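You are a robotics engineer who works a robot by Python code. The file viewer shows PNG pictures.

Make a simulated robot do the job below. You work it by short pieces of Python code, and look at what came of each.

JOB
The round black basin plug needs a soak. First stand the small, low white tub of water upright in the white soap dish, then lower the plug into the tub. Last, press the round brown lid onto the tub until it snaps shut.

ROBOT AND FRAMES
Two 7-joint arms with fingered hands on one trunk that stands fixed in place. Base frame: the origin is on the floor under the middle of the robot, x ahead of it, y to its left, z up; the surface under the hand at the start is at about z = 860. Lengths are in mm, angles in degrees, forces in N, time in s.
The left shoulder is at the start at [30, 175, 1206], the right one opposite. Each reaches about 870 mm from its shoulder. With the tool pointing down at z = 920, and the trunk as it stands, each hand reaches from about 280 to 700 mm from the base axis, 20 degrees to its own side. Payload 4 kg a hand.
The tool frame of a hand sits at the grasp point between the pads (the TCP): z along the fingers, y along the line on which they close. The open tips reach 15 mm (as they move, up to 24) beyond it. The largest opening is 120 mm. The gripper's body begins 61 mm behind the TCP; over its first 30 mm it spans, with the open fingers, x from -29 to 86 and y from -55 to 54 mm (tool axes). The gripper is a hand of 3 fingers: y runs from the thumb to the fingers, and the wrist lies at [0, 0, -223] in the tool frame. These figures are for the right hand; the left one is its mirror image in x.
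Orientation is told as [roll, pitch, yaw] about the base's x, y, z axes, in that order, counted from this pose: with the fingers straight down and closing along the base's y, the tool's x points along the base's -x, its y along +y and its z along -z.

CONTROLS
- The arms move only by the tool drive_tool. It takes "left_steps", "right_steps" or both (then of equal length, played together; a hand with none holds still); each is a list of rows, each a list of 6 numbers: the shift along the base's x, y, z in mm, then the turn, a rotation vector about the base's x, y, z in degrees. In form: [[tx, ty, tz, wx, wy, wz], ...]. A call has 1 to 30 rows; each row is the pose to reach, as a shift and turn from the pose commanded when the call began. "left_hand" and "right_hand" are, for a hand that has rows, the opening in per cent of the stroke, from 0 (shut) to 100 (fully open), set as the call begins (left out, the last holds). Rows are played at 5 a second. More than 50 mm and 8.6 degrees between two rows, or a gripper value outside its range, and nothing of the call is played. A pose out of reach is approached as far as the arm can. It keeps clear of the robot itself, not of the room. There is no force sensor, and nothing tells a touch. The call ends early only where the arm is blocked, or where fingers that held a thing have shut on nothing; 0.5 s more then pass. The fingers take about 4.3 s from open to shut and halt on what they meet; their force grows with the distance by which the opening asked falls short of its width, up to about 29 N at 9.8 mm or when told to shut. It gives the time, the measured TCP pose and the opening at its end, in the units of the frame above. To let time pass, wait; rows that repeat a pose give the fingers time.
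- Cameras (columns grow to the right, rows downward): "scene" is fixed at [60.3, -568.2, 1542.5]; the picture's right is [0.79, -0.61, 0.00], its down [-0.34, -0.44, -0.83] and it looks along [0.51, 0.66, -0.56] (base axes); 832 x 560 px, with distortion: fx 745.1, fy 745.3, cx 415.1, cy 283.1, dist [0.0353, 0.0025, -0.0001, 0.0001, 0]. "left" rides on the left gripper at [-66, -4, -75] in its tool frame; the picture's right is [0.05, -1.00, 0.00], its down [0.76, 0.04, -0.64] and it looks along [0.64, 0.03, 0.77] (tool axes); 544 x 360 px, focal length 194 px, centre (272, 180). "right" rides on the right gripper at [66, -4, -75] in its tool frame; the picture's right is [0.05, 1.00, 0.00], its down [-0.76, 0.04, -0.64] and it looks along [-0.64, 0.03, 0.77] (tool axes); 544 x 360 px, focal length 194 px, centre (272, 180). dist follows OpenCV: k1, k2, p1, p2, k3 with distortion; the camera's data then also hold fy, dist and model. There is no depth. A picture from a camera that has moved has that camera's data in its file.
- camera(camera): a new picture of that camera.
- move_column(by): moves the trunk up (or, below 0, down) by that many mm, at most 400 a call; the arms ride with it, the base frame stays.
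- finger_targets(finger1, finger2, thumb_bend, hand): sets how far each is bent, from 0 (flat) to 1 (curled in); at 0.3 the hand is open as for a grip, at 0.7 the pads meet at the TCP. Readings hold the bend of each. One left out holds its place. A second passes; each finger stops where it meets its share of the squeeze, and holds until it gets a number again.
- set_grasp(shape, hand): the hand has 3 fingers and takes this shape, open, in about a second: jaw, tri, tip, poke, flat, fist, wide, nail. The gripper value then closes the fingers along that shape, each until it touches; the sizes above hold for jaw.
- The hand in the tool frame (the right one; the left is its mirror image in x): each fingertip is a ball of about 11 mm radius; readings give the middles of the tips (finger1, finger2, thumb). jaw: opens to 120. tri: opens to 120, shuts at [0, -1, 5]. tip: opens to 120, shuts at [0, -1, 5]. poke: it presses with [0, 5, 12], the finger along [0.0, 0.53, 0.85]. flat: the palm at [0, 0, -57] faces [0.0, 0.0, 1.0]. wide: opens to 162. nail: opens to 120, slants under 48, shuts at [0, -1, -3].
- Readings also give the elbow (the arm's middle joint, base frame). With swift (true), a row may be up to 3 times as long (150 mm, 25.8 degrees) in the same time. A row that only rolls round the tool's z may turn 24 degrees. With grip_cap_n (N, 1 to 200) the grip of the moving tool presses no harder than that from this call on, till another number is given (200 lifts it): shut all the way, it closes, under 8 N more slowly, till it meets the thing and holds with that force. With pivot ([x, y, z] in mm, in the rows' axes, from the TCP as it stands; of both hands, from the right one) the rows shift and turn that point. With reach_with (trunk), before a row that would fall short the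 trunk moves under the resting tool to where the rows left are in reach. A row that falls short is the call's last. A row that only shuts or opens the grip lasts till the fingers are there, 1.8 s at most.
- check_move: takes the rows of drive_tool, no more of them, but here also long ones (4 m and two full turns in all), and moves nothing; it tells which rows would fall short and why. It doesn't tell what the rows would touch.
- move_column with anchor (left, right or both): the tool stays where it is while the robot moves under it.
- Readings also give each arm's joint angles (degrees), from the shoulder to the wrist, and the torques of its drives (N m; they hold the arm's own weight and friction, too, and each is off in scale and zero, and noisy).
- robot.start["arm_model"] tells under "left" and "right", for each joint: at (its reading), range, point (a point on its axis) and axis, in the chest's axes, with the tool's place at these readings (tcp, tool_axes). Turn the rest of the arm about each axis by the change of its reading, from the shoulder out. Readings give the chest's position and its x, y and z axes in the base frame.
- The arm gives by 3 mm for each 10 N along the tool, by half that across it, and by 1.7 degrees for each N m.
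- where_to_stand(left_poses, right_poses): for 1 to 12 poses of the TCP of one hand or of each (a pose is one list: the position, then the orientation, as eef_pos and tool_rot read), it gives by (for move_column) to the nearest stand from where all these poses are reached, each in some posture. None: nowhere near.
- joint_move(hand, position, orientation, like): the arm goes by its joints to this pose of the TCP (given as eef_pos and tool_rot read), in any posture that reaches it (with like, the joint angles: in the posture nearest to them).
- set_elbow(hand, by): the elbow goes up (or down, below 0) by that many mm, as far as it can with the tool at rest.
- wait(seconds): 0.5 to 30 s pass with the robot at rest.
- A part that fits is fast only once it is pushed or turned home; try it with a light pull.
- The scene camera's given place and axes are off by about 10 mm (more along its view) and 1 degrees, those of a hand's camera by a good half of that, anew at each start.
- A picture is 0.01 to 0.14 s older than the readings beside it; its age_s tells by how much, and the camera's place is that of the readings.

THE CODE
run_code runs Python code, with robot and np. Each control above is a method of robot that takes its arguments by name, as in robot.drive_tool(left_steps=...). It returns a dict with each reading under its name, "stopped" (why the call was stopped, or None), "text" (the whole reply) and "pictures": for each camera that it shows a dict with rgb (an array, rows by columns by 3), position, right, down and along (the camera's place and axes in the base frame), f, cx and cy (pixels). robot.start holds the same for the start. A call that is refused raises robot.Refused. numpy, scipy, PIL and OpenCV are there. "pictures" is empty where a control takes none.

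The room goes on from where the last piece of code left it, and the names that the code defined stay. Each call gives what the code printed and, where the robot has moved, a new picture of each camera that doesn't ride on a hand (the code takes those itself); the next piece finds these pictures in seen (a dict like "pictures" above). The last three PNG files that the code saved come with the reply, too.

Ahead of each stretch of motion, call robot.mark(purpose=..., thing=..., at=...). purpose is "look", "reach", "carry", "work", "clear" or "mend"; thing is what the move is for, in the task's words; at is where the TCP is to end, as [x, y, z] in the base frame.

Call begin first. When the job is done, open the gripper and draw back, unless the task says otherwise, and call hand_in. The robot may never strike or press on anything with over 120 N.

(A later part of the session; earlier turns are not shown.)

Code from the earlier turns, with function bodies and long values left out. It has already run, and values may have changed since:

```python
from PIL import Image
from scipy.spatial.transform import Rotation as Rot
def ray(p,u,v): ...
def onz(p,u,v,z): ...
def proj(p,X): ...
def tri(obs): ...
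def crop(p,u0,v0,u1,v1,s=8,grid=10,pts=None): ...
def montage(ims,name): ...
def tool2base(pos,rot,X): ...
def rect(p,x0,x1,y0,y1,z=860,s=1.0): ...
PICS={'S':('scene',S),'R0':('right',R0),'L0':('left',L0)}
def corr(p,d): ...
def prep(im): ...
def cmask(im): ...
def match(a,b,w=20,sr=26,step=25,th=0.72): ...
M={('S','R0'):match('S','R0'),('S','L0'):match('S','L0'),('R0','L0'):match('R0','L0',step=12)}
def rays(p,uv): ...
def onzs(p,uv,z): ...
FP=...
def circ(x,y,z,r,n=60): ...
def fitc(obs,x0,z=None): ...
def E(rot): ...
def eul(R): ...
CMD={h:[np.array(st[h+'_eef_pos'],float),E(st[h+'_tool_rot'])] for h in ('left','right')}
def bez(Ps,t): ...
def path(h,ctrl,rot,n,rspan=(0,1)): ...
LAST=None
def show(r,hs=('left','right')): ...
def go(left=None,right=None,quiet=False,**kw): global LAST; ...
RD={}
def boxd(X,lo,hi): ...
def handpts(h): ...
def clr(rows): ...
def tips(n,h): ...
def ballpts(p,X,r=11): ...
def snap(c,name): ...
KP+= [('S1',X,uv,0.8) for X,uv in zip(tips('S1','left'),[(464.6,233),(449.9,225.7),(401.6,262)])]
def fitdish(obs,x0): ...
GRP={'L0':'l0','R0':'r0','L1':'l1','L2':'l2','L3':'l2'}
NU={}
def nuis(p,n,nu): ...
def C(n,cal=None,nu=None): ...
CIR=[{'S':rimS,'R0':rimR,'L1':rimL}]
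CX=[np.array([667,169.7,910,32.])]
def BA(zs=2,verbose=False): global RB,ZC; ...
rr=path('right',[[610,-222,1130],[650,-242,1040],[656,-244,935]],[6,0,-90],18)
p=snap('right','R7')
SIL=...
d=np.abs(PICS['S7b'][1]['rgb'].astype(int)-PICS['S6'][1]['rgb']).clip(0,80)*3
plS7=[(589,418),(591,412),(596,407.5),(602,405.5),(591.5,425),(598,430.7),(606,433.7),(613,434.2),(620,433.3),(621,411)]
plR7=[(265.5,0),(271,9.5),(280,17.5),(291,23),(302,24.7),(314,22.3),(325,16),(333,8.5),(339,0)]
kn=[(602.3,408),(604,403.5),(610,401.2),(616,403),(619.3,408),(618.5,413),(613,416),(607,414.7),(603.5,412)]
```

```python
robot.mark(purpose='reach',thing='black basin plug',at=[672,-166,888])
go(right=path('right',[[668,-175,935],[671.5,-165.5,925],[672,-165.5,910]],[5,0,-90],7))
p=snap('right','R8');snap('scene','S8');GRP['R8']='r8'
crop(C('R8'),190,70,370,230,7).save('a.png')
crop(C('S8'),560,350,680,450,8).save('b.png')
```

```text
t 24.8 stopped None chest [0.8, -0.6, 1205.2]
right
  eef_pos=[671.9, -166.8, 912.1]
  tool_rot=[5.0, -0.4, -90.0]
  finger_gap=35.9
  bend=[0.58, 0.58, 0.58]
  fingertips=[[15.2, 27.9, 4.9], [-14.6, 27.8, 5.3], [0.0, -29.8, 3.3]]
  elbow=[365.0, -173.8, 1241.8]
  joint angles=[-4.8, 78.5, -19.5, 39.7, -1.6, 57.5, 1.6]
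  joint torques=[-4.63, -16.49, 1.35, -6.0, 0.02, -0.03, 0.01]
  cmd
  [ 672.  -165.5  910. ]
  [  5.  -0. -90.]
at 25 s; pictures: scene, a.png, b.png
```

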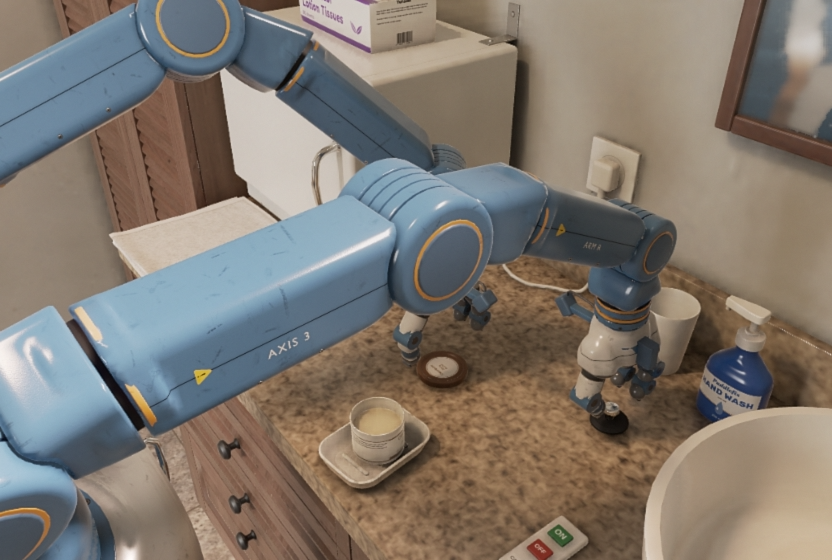

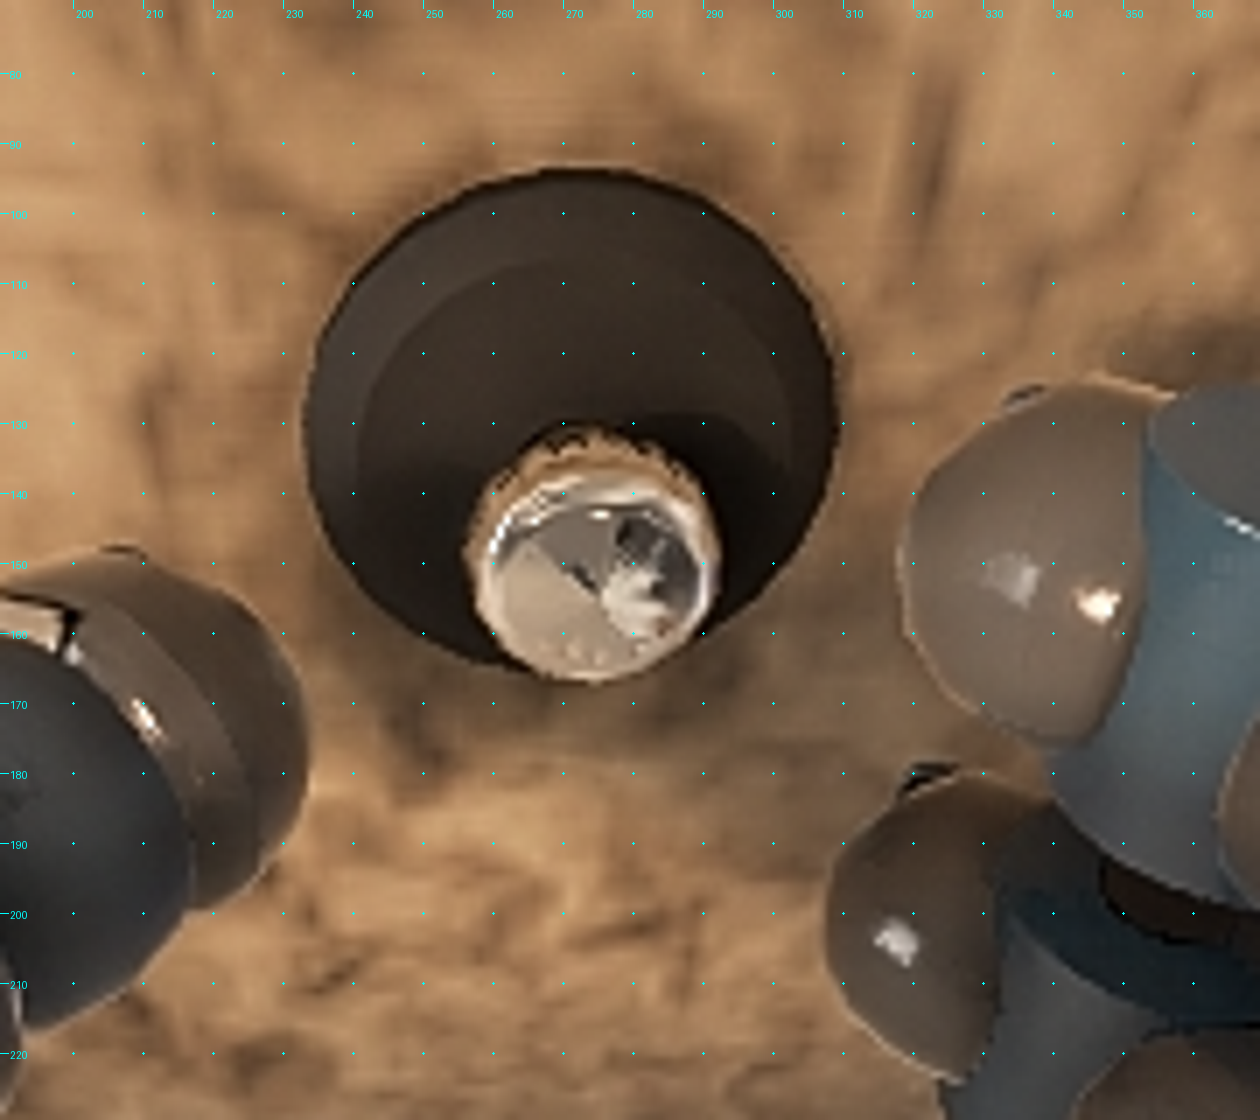

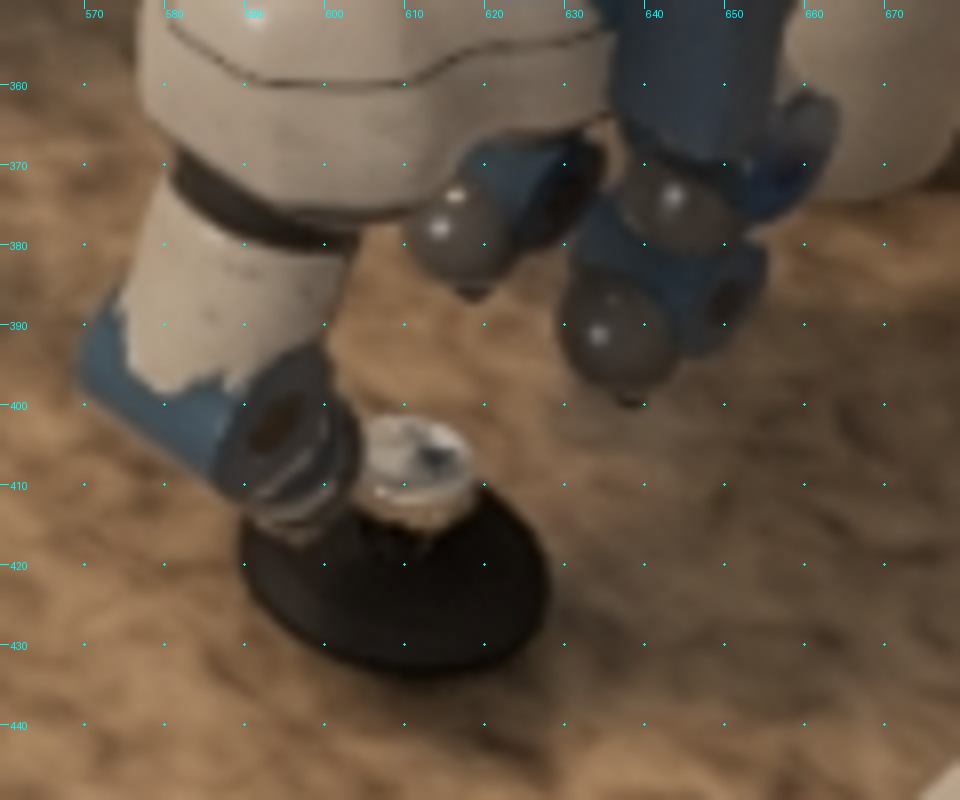

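```python
M['S6','R8']=match('S6','R8',w=16,step=12,sr=8);M['R0','R8']=match('R0','R8',w=16,step=12,sr=8)
plR8=[(232.7,130),(236,115),(246,102),(258,95.7),(272,93.3),(286,96),(299,105),(307,117),(309.4,129),(306,143),(297,155),(235,143),(243,155.5),(256,163.5)]
CIR.append({'S7':plS7+[(628.5,422),(626,429),(626,415.5)],'R7':plR7,'R8':plR8});CX.append(np.array([675,-166,864,24.3]))
FP.append([('S7',611,406.7),('R8',274.6,153.5)])
T=tips('S8','right');KP+=[('S8',T[0],(618,377.3),1,'r8'),('S8',T[1],(637.7,390.3),1,'r8')]
BA()
print(tri([(C(n),u,v) for n,u,v in FP[-1]]))
p=C('R8')
for z in (878,880,882,884,886,888):
    print(z,'top',onz(p,274.6,153.5,z),'near low edge',onz(p,274,130,z),'near up edge',onz(p,274,137.5,z),'far',onz(p,274,167,z),'w',np.linalg.norm(onz(p,256,150,z)-onz(p,292.6,150,z)).round(1))
for z in (866,868,870):print(z,fitc({'R8':[(240.5,132),(245,119),(256,110),(272,106),(288,110.5),(300,123),(302.5,132)]},[675,-166,868,20],z=z))
print(T)
```

```text
{'scene': array([ 4.87,  9.17, 16.77,  0.15, -0.63, -0.32]), 'right': array([-0.18, -0.26, 13.64,  0.06, -0.37,  0.4 ]), 'left': array([-0.67, -0.1 , -4.9 ,  0.08, -0.07,  0.34])} ZC 861.5797258206869 RB 10.823476873620203 
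sd [1.09 0.6  1.11 0.03 0.07 0.05 0.25 0.28 0.45 0.08 0.09 0.09 0.27 0.31
 0.44 0.07 0.07 0.08 0.48 0.16] 
 {'l0': array([-0.22,  0.09,  0.16,  0.08,  0.05, -0.07]), 'l1': array([ 0.13,  1.29,  0.3 ,  0.04,  0.13, -0.02]), 'l2': array([ 0.29, -0.35, -0.87,  0.02,  0.05, -0.03]), 'r0': array([-0.53,  1.11, -0.92,  0.  ,  0.04, -0.08]), 'l4': array([ 0.31, -0.08,  0.27, -0.06, -0.02,  0.06]), 'l5': array([-0., -0.,  0., -0., -0.,  0.]), 'l6': array([-0.46, -2.07, -0.36, -0.06, -0.07,  0.03]), 'r7': array([ 0.65,  0.04,  0.84,  0.  , -0.07,  0.07]), 'r8': array([-0.22,  0.03,  0.52, -0.04,  0.06, -0.02])} 
 [array([666.94, 170.96, 910.7 ,  31.94]), array([417.66, -36.18, 946.01,  31.16]), array([ 674.82, -165.94,  864.19,   24.25])]
(array([ 674.7, -166. ,  886.5]), [0.1, 0.1])
878 top [ 675.9 -171.6  878. ] near low edge [ 674.8 -156.5  878. ] near up edge [ 675.  -161.1  878. ] far [ 676.1 -181.6  878. ] w 21.6
880 top [ 675.7 -170.3  880. ] near low edge [ 674.6 -155.6  880. ] near up edge [ 674.8 -160.   880. ] far [ 675.8 -180.1  880. ] w 21.2
882 top [ 675.4 -169.   882. ] near low edge [ 674.3 -154.6  882. ] near up edge [ 674.5 -158.9  882. ] far [ 675.6 -178.6  882. ] w 20.7
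884 top [ 675.1 -167.7  884. ] near low edge [ 674.1 -153.6  884. ] near up edge [ 674.3 -157.9  884. ] far [ 675.3 -177.1  884. ] w 20.3
886 top [ 674.9 -166.5  886. ] near low edge [ 673.8 -152.6  886. ] near up edge [ 674.  -156.8  886. ] far [ 675.  -175.6  886. ] w 19.8
888 top [ 674.6 -165.2  888. ] near low edge [ 673.6 -151.7  888. ] near up edge [ 673.8 -155.7  888. ] far [ 674.7 -174.1  888. ] w 19.4
866 (array([ 674.8, -167.4,  867.7,   19.5]), np.float64(0.27))
868 (array([ 674.6, -166.4,  865.9,   19.2]), np.float64(0.27))
870 (array([ 674.4, -165.3,  868. ,   18.8]), np.float64(0.26))
[[ 700.1 -151.6  909.5]
 [ 700.1 -181.4  909.3]
 [ 642.5 -166.8  906.2]]
at 25 s; pictures: none, as the robot has not moved
```

```python
robot.mark(purpose='reach',thing='black basin plug',at=[671.5,-166,887])
go(right=path('right',[[671.7,-165.2,886.2]],None,5),right_hand=21)
snap('right','R9');snap('scene','S9');GRP['R9']='r9'
print(tips('R9','right'))
e=np.array(LAST['right_eef_pos'])-[671.5,-166,886.8]
if np.abs(e).max()<1.6 and not LAST['stopped']:
    go(right=[[0]*6],right_hand=0,grip_cap_n=8)
    snap('right','R10');snap('scene','S10');GRP['R10']='r9'
    print(tips('R10','right'))
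    crop(C('R10'),190,90,370,240,7).save('b.png');crop(C('S10'),560,360,670,450,9).save('c.png')
crop(C('R9'),190,90,370,240,7).save('a.png')
```

```text
t 26.3 stopped None chest [0.9, -0.6, 1205.2]
right
  eef_pos=[672.1, -165.5, 886.0]
  tool_rot=[5.0, -0.4, -90.0]
  finger_gap=25.4
  bend=[0.62, 0.62, 0.62]
  fingertips=[[15.3, 23.1, 4.9], [-15.3, 23.9, 5.4], [1.3, -25.1, 3.1]]
  elbow=[362.1, -171.2, 1223.0]
  joint angles=[-3.7, 81.7, -19.3, 37.3, -1.6, 56.6, 1.6]
  joint torques=[-5.28, -16.72, 1.06, -5.9, -0.02, 0.03, 0.07]
  cmd
  [ 671.7 -165.2  886.2]
  [  5.  -0. -90.]
[[ 695.5 -150.2  883. ]
 [ 696.4 -180.8  882.8]
 [ 647.4 -164.2  880.7]]
t 28.0 stopped None chest [0.8, -0.4, 1205.2]
right
  eef_pos=[671.3, -165.7, 887.2]
  tool_rot=[5.3, -0.3, -89.9]
  finger_gap=11.7
  bend=[0.74, 0.67, 0.65]
  fingertips=[[14.9, 10.6, 2.9], [-16.4, 16.0, 5.3], [0.6, -18.5, 2.4]]
  elbow=[363.7, -168.7, 1222.3]
  joint angles=[-3.8, 81.7, -19.3, 37.6, -1.6, 56.4, 1.6]
  joint torques=[-5.14, -16.42, 0.42, -5.73, -0.07, -0.07, 0.05]
  cmd
  [ 671.7 -165.2  886.2]
  [  5.  -0. -90.]
[[ 682.1 -150.8  885.2]
 [ 687.7 -182.1  883.5]
 [ 653.1 -165.2  883.1]]
at 28 s; pictures: scene, b.png, c.png, a.png
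```

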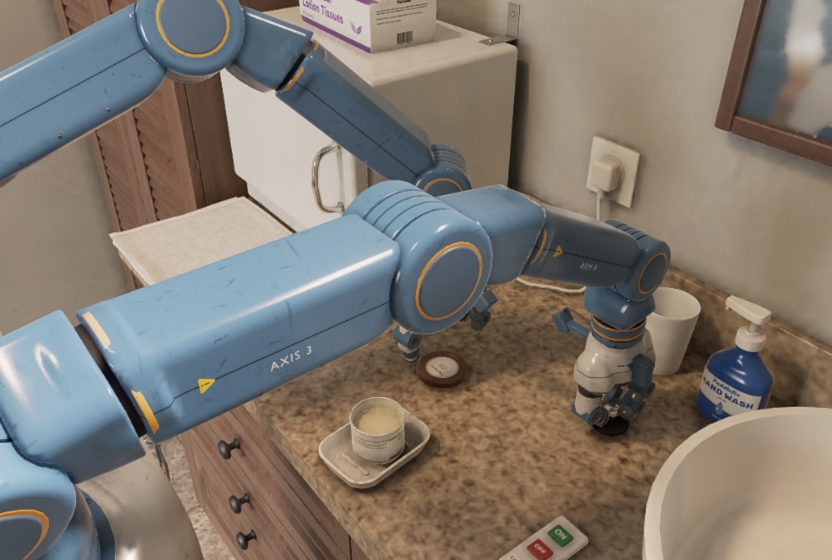

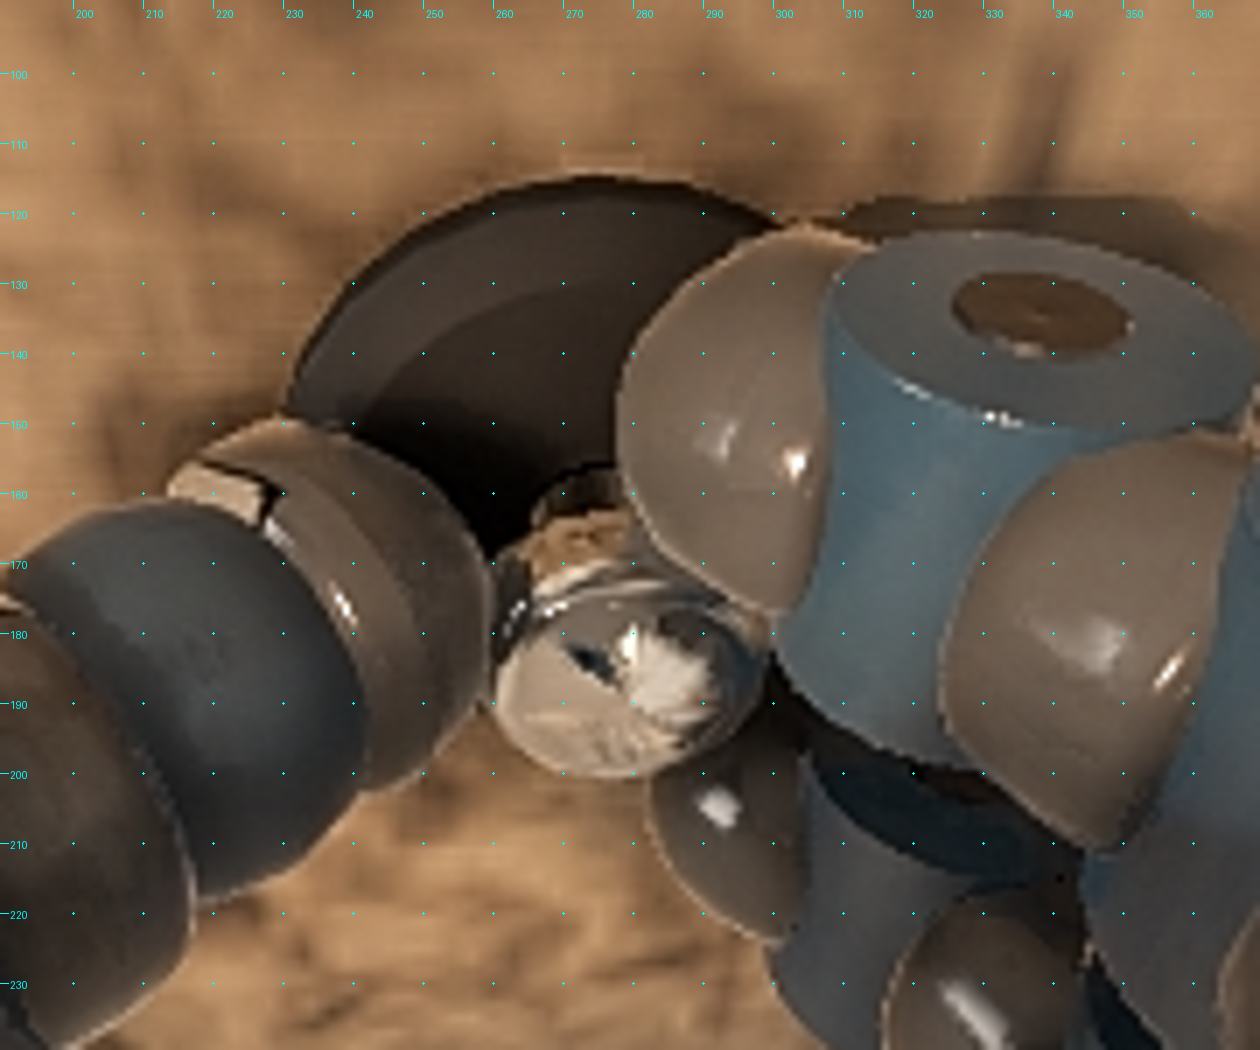

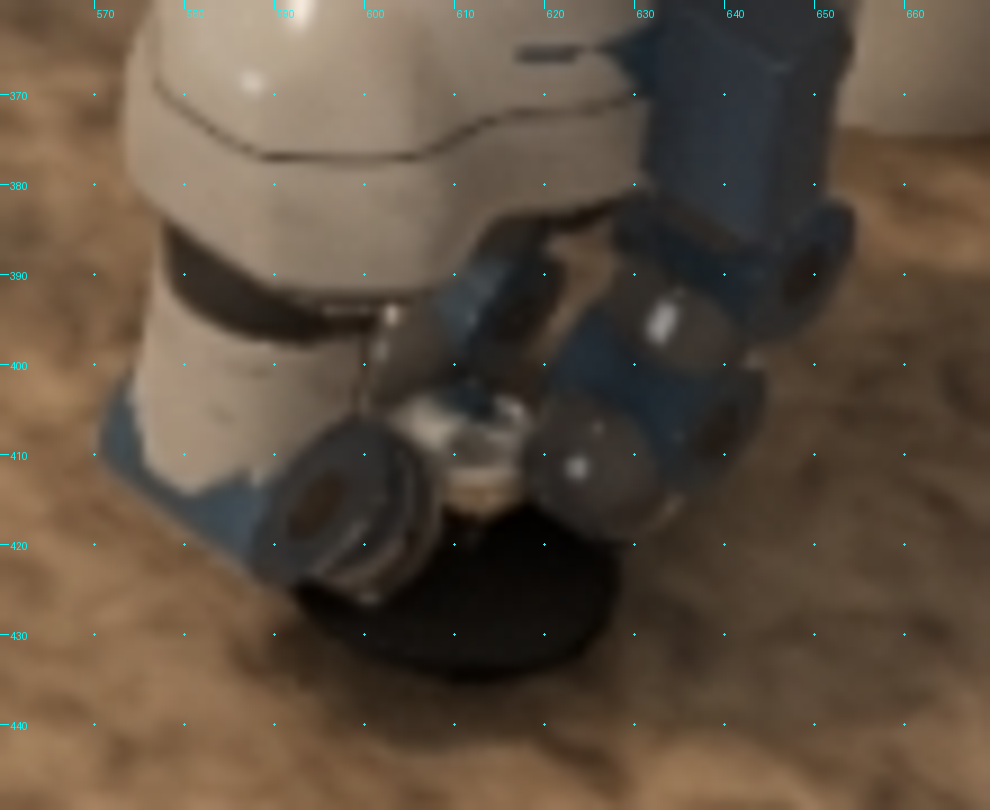

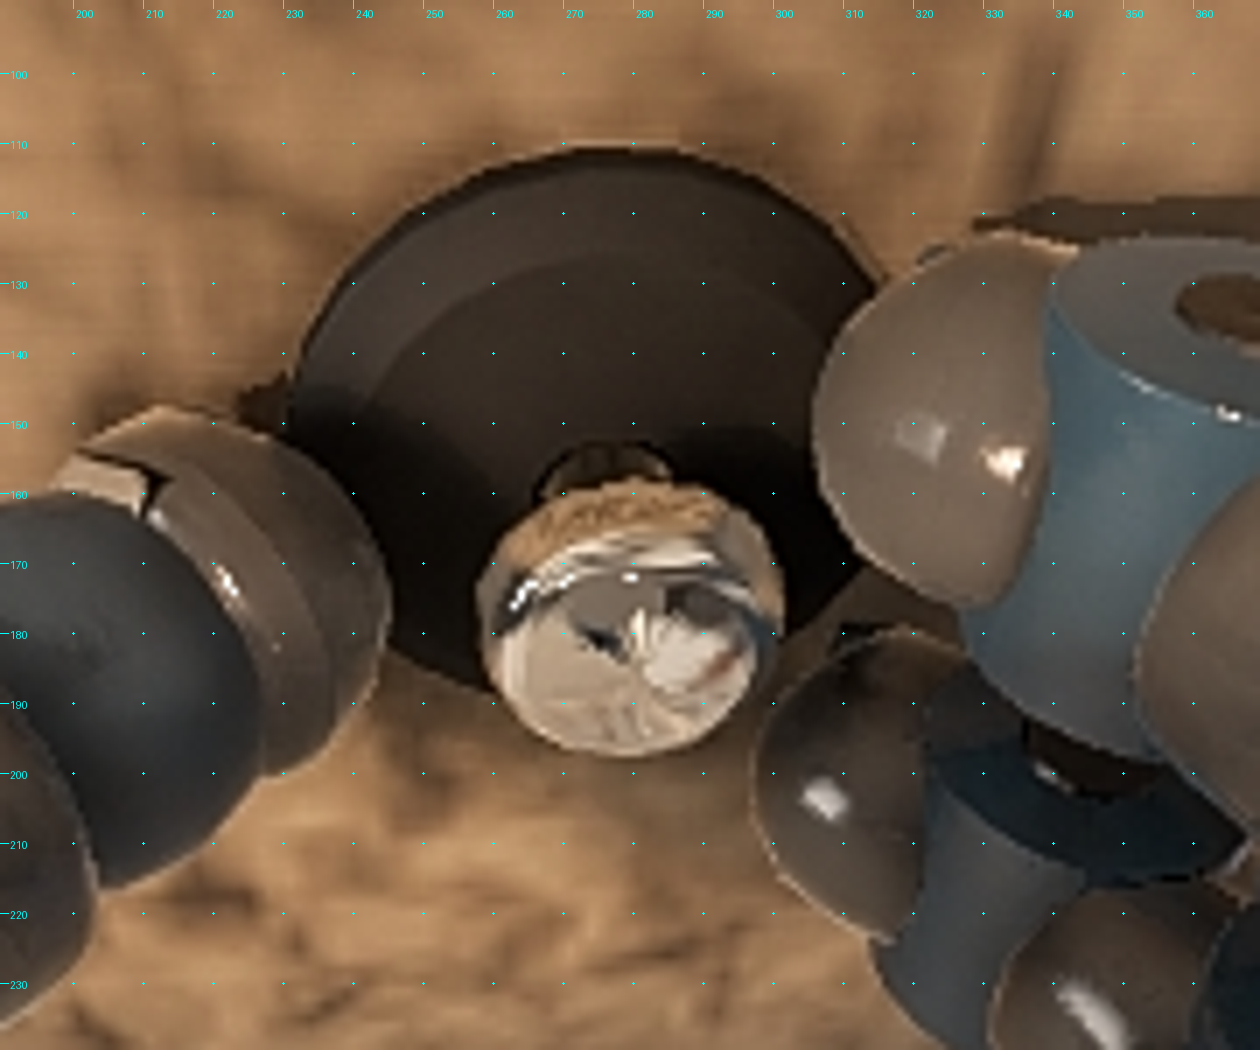

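```python
rimS6=[(349.3,417),(352,408),(360,400.7),(369,397),(379,396.2),(390,398.3),(399,404),(403.7,412),(403.5,421),(398,429),(388,434.3),(376,435.8),(364,433.8),(354.5,428.3)]
rimL5=[(207,198),(210,213),(220,224.7),(240,235.7),(272,241.3),(300,237.3),(322,225.3),(332,212),(335,199),(330,180),(315,165.3),(295,156),(270,152.7),(245,156),(225,164.6),(212,178)]
print(fitc({'S6':rimS6,'L5':rimL5},[415,-33,919,32]))
for z in (918,919,920,921):print(z,fitc({'S6':rimS6},[415,-33,919,32],z=z),fitc({'L5':rimL5},[415,-33,919,32],z=z))
from scipy.spatial import cKDTree
def cloud(h,yo):
    s=1 if h=='right' else -1
    def bx(lo,hi):
        g=np.meshgrid(*[np.linspace(a,b,max(2,int(abs(b-a)/8))) for a,b in zip(lo,hi)]);return np.stack([v.ravel() for v in g],1)
    c=np.r_[bx([-32,-yo,-60],[32,yo,16]),bx([-32,-55,-130],[32,55,-60]),bx([30,-26,-110],[92,18,-55]),bx([-55,5,-120],[-30,45,-55]),
      [[r*np.cos(a),r*np.sin(a),z] for a in np.arange(0,6.28,.2) for z,r in [(-140,40),(-160,42),(-180,48),(-200,55),(-223,58),(-245,55),(-270,30)]]]
    return c*[s,1,1]
def gap(h,rows,yo,other_yo):
    o='left' if h=='right' else 'right'
    T=cKDTree(tool2base(CMD[o][0],eul(CMD[o][1]),cloud(o,other_yo)));c=cloud(h,yo)
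    return np.array([T.query(tool2base(CMD[h][0]+rw[:3],eul(Rot.from_rotvec(rw[3:],degrees=True)*CMD[h][1]),c))[0].min() for rw in rows])
rr=path('right',[[672,-167,965],[590,-205,960],[400,-205,970],[410,-60,978],[413,-30,975],[413,-30,955]],None,20)
print(np.c_[np.array(rr)[:,:3]+CMD['right'][0],gap('right',rr,62,76)])
print(robot.check_move(right_steps=rr)['text'])
```

```text
(array([416.9, -31.9, 918.9,  32.2]), np.float64(1.27))
918 (array([ 417.6,  -31.5, 1928.5,   32.4]), np.float64(0.87)) (array([416.7, -30.8, 919. ,  32.4]), np.float64(0.76))
919 (array([417. , -32.4, 919. ,  32.4]), np.float64(0.87)) (array([416.7, -31.9, 919. ,  31.9]), np.float64(0.74))
920 (array([416.4, -33.2, 919. ,  32.3]), np.float64(0.86)) (array([416.8, -33. , 919.5,  31.5]), np.float64(0.73))
921 (array([415.9, -34.1, 920.9,  32.3]), np.float64(0.86)) (array([416.8, -34.1, 919. ,  31. ]), np.float64(0.72))
[[ 671.7 -165.3  888.6   45.3]
 [ 671.2 -165.7  895.6   45.1]
 [ 668.7 -166.9  906.8   43.8]
 [ 661.4 -169.6  920.4   39.4]
 [ 647.2 -173.4  933.1   32.6]
 [ 626.9 -176.9  943.1   30.6]
 [ 602.4 -178.8  950.5   29.3]
 [ 575.1 -178.2  956.2   26.6]
 [ 546.4 -174.3  960.5   22.9]
 [ 517.6 -166.6  964.    24.8]
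 [ 490.2 -154.8  966.9   47.3]
 [ 465.7 -138.9  969.1   53.4]
 [ 445.5 -119.8  970.7   53. ]
 [ 430.5  -99.   971.5   60.2]
 [ 420.7  -78.4  971.5   41.9]
 [ 415.3  -59.6  970.4   27.7]
 [ 413.1  -44.2  967.9   20.9]
 [ 412.8  -33.8  963.2   19.5]
 [ 413.   -30.2  957.4   19.2]
 [ 413.   -30.   955.    19. ]]
every row is in reach
right fingertips at the last pose, as now bent (base frame): [[424.0, -16.0, 954.0], [429.0, -47.0, 952.0], [395.0, -31.0, 951.0]]
at 28 s; pictures: scene
```

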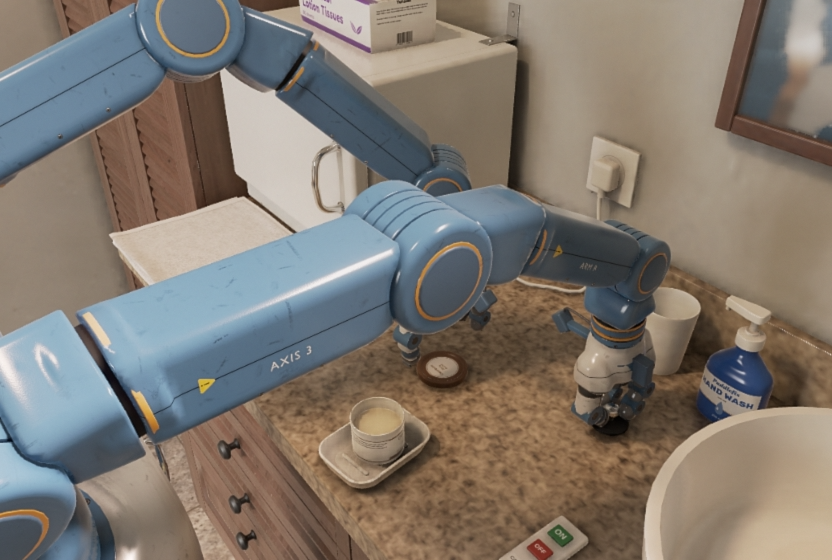

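```python
robot.mark(purpose='carry',thing='black basin plug',at=[415,-29,931])
rr=path('right',[[672,-167,965],[590,-207,960],[400,-207,970],[412,-60,978],[415,-29,975],[415,-29,954]],None,19)
go(right=rr)
snap('right','R11');snap('scene','S11');GRP['R11']='r11'
print(tips('R11','right'))
crop(C('R11'),170,70,380,240,7,pts=proj(C('R11'),circ(416.8,-32.1,919,32))).save('a.png');crop(C('S11'),310,350,440,490,8).save('b.png')
```

```text
t 32.1 stopped None chest [-1.0, -1.4, 1207.0]
right
  eef_pos=[414.9, -31.2, 955.4]
  tool_rot=[4.8, 0.0, -90.0]
  finger_gap=12.2
  bend=[0.74, 0.72, 0.65]
  fingertips=[[15.5, 12.2, 3.8], [-16.1, 15.1, 4.6], [0.6, -18.5, 2.4]]
  elbow=[245.1, -78.9, 1442.5]
  joint angles=[-41.8, 49.9, -27.3, 117.5, 0.6, 19.2, 21.4]
  joint torques=[-2.01, -10.14, 0.68, -4.0, 0.01, -0.02, -0.02]
  cmd
  [415. -29. 954.]
  [  5.  -0. -90.]
[[427.4 -15.7 952.6]
 [430.3 -47.3 952.1]
 [396.7 -30.6 951.5]]
at 32 s; pictures: scene, a.png, b.png
```

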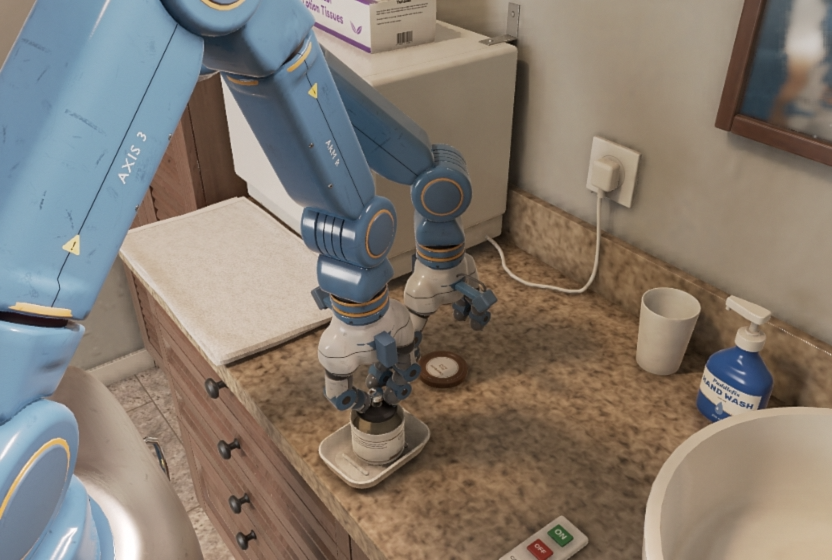

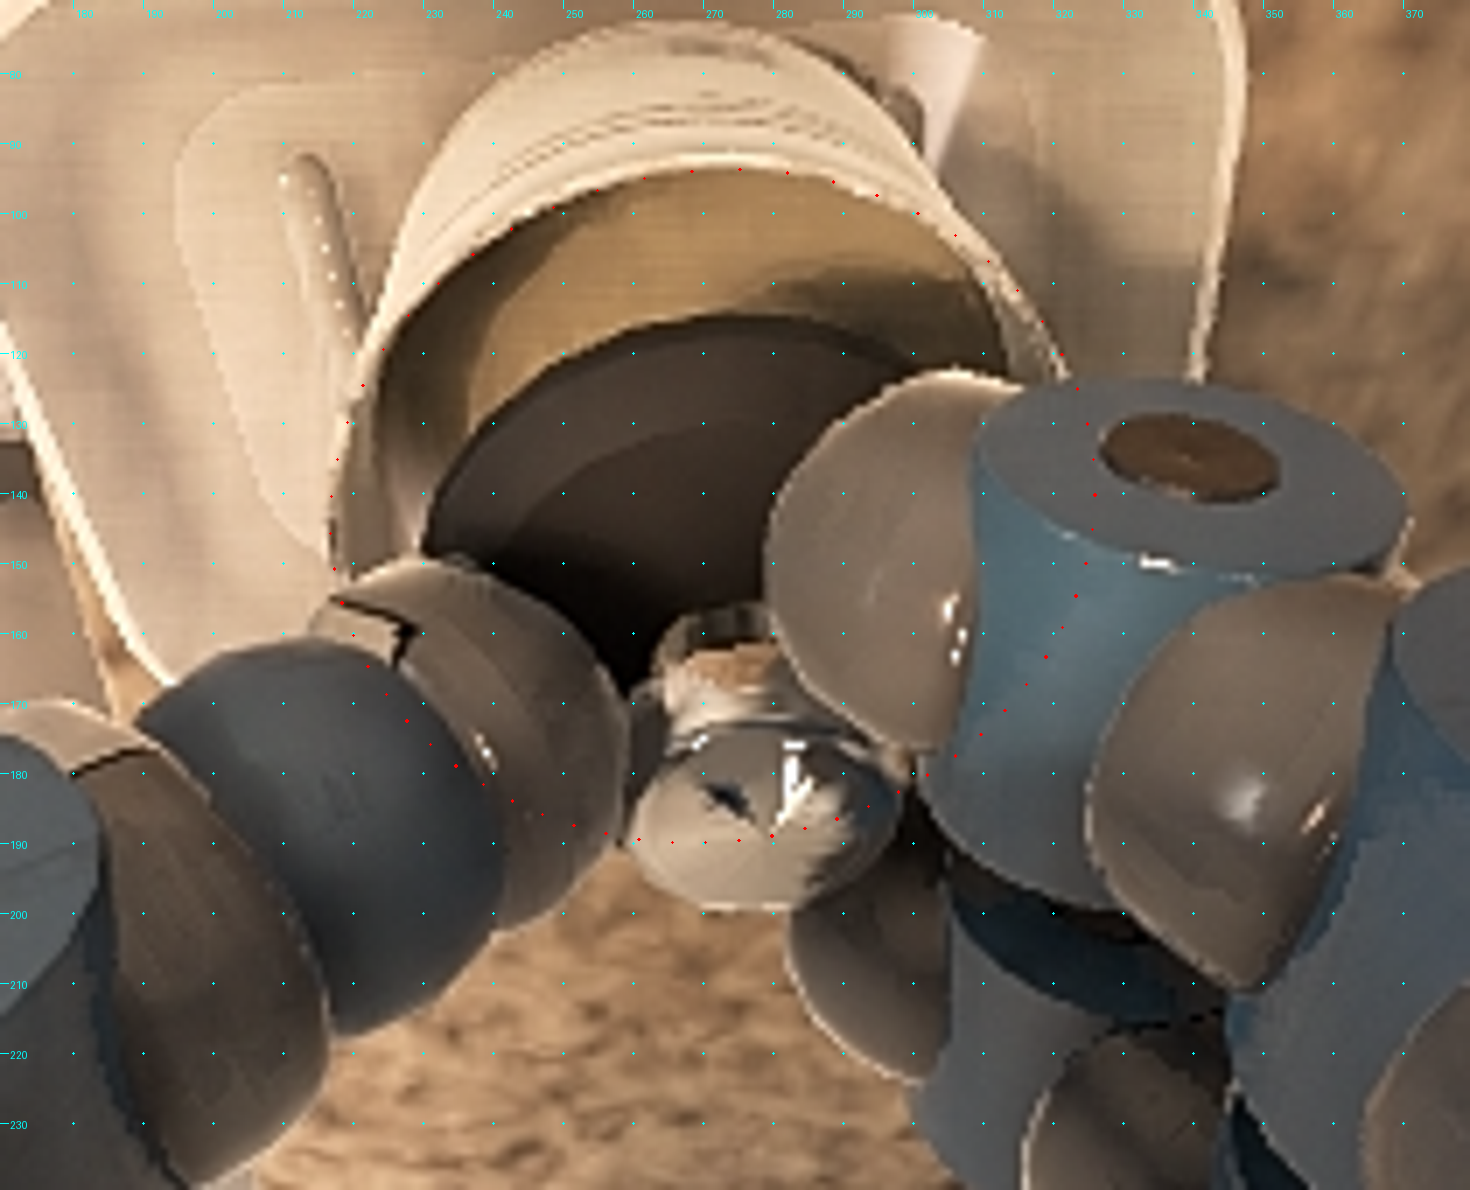

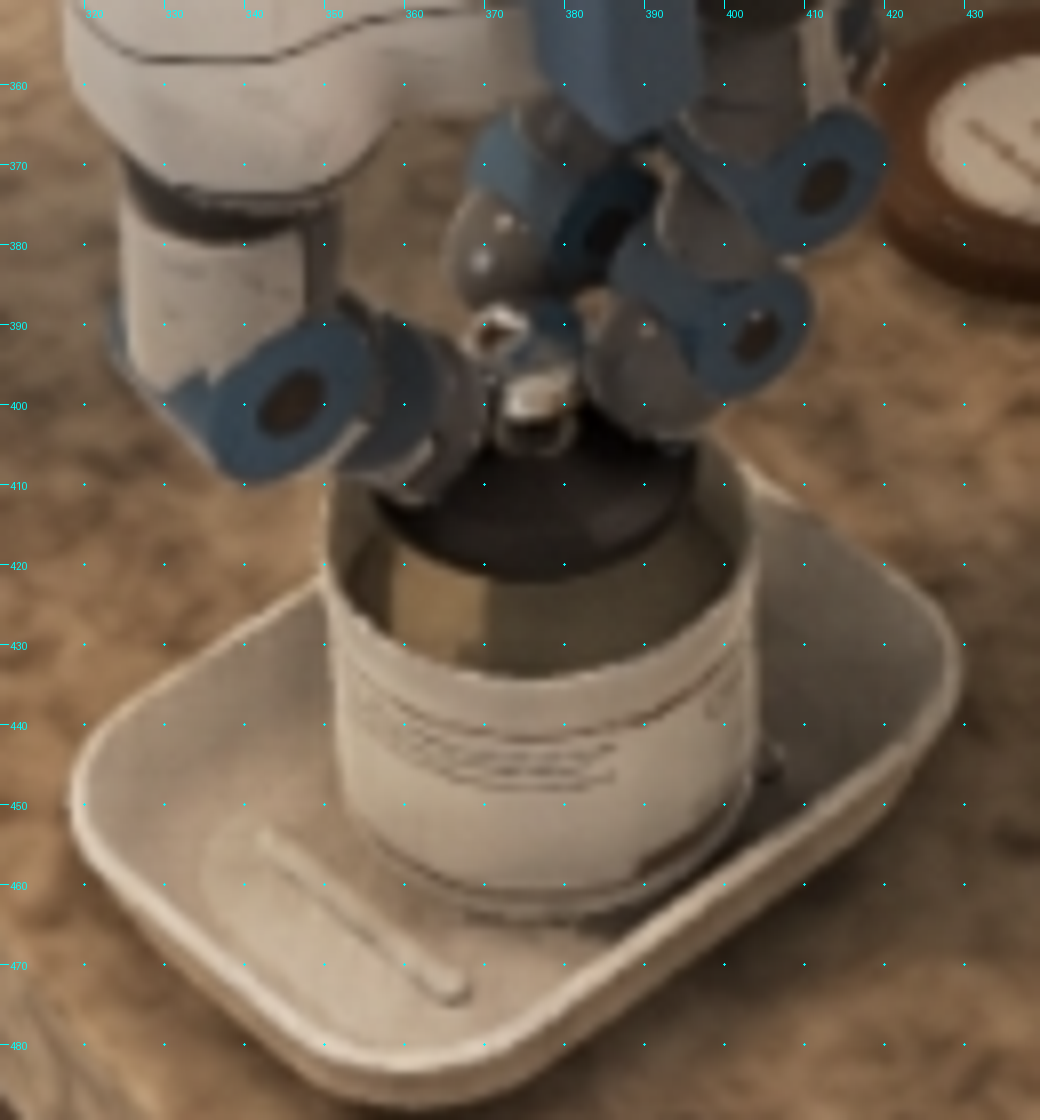

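```python
M['S6','R11']=match('S6','R11',w=16,step=12,sr=8);M['S6','L5']=match('S6','L5',w=16,step=12,sr=8)
rimR11=[(216,145),(217.5,131),(222,119),(231,108),(244,99),(258,93.3),(273,91.2),(289,93.5),(303,100),(314,109.5),(322,122)]
CIR.append({'S6':rimS6,'L5':rimL5,'R11':rimR11});CX.append(np.array([416.8,-32,919,32.]))
BA()
def base2tool(n,h,X):
    r=RD[n];R=E(r[h+'_tool_rot']).as_matrix()@np.diag([-1,1,-1.]);return (np.array(X)-r[h+'_eef_pos']-NU.get(GRP.get(n),np.zeros(6))[:3])@R
def ontoolx(pn,n,h,uv,x):
    o,d=ray(C(pn),*uv);a=base2tool(n,h,o);b=base2tool(n,h,o+d)-a;return a+b*(x-a[0])/b[0]
print('f1 dip',ontoolx('R11','R11','right',(339.5,135),30),'f2 dip',ontoolx('S11','R11','right',(404,391.5),-30),'f2 pip',ontoolx('S11','R11','right',(412.5,373),-31),'th',ontoolx('S11','R11','right',(346,399.5),-17))
plR11=[(230,147),(234,135),(243,125),(255,117.5),(272,114),(286,115),(299,121)]
plS11=[(355.8,411),(360,417),(368,421),(377,422),(386,420),(393,415.5),(396.5,408)]
print('plug',fitc({'R11':plR11,'S11':plS11},[416,-33,932,24.2]))
print('tcp',np.array(RD['R11']['right_eef_pos'])+NU['r11'][:3])
Image.fromarray(PICS['R11'][1]['rgb']).resize((1632,1080),Image.LANCZOS).save('a.png')
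```

```text
{'scene': array([ 4.  ,  9.1 , 16.51,  0.14, -0.59, -0.3 ]), 'right': array([-0.05, -0.2 , 13.67,  0.05, -0.42,  0.41]), 'left': array([-0.66, -0.04, -4.66,  0.1 , -0.1 ,  0.37])} ZC 861.1396131109889 RB 10.834102971096394 
sd [1.   0.57 1.02 0.03 0.06 0.04 0.24 0.27 0.42 0.07 0.08 0.08 0.26 0.3
 0.41 0.06 0.07 0.07 0.44 0.16] 
 {'l0': array([-0.11,  0.42,  0.22,  0.1 ,  0.04, -0.06]), 'l1': array([ 0.18,  1.38,  0.15,  0.04,  0.13, -0.02]), 'l2': array([ 0.35, -0.3 , -1.06,  0.02,  0.06, -0.03]), 'r0': array([-0.77,  1.31, -1.07,  0.01,  0.06, -0.08]), 'l4': array([ 0.07,  0.05,  0.14, -0.05, -0.01,  0.06]), 'l5': array([ 0.02, -0.21,  0.27, -0.04, -0.02, -0.01]), 'l6': array([-0.54, -2.  , -0.51, -0.05, -0.05,  0.03]), 'r7': array([ 0.48,  0.21,  0.47,  0.  , -0.08,  0.06]), 'r8': array([-0.34,  0.23,  0.13, -0.04,  0.04, -0.02]), 'r11': array([ 0.62, -1.03,  1.25, -0.03,  0.03, -0.01]), 'r9': array([ 0., -0.,  0.,  0., -0.,  0.])} 
 [array([667.05, 171.23, 910.29,  31.96]), array([417.48, -35.85, 945.67,  31.17]), array([ 674.77, -165.86,  863.75,   24.26]), array([416.81, -32.28, 919.29,  31.88])]
f1 dip [30.  20.3 -3.1] f2 dip [-30.   19.4  -9.4] f2 pip [-31.   32.4 -30.1] th [-17.  -45.8 -30.9]
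plug (array([416.9, -30.9, 930.2,  23.6]), np.float64(0.25))
tcp [415.5 -32.2 956.7]
at 32 s; pictures: a.png
```

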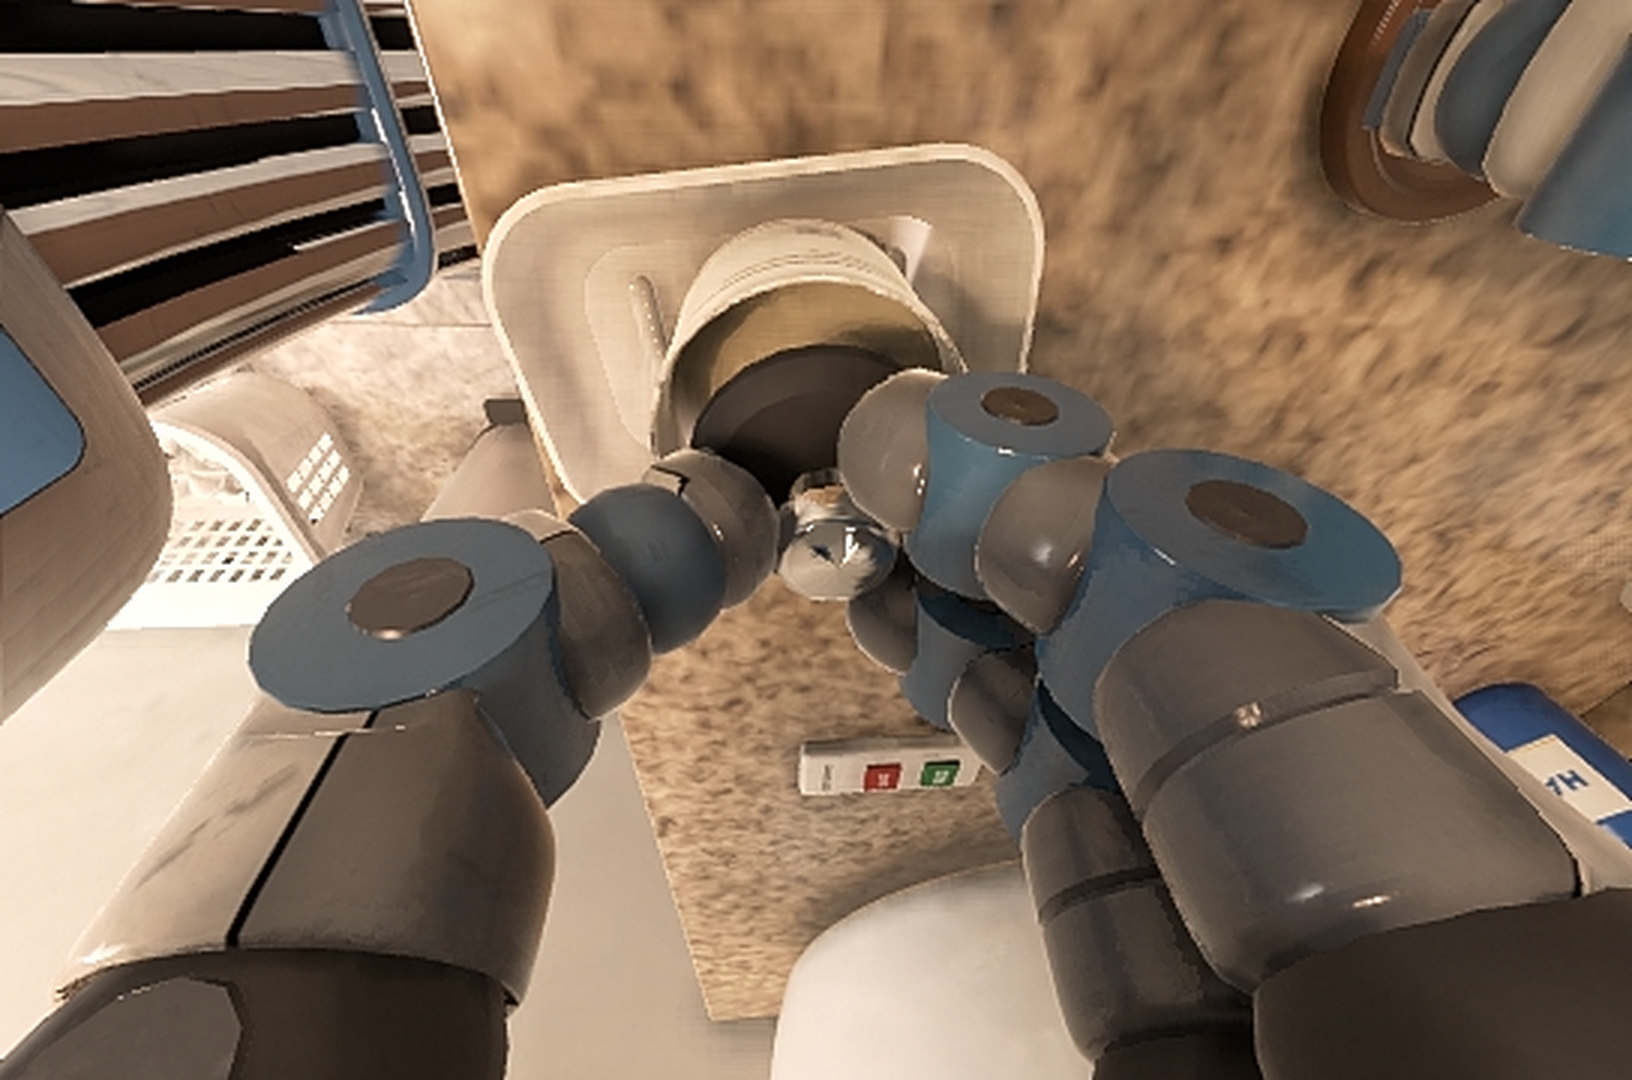

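```python
robot.mark(purpose='carry',thing='black basin plug',at=[416,-30,929])
go(right=path('right',[[416,-29.3,928.7]],None,7))
snap('right','R12');snap('scene','S12');GRP['R12']='r12'
print(tips('R12','right'))
crop(C('R12'),170,80,380,250,7,pts=proj(C('R12'),circ(416.8,-32.3,919.3,31.9))).save('a.png');crop(C('S12'),310,360,440,490,8,pts=proj(C('S12'),circ(416.8,-32.3,919.3,31.9))).save('b.png')
```

```text
t 34.0 stopped None chest [-0.9, -1.4, 1207.0]
right
  eef_pos=[416.4, -31.3, 927.5]
  tool_rot=[4.8, 0.0, -90.0]
  finger_gap=12.1
  bend=[0.74, 0.72, 0.65]
  fingertips=[[15.4, 10.5, 3.8], [-15.8, 15.1, 3.6], [0.6, -18.5, 2.4]]
  elbow=[264.0, -75.5, 1429.1]
  joint angles=[-39.5, 53.6, -25.9, 116.5, 1.0, 16.1, 21.0]
  joint torques=[-2.63, -10.34, 0.86, -3.25, 0.02, 0.09, 0.0]
  cmd
  [416.  -29.3 928.7]
  [  5.  -0. -90.]
[[427.2 -15.9 924.6]
 [431.7 -47.1 925.2]
 [398.2 -30.7 923.6]]
at 34 s; pictures: scene, a.png, b.png
```

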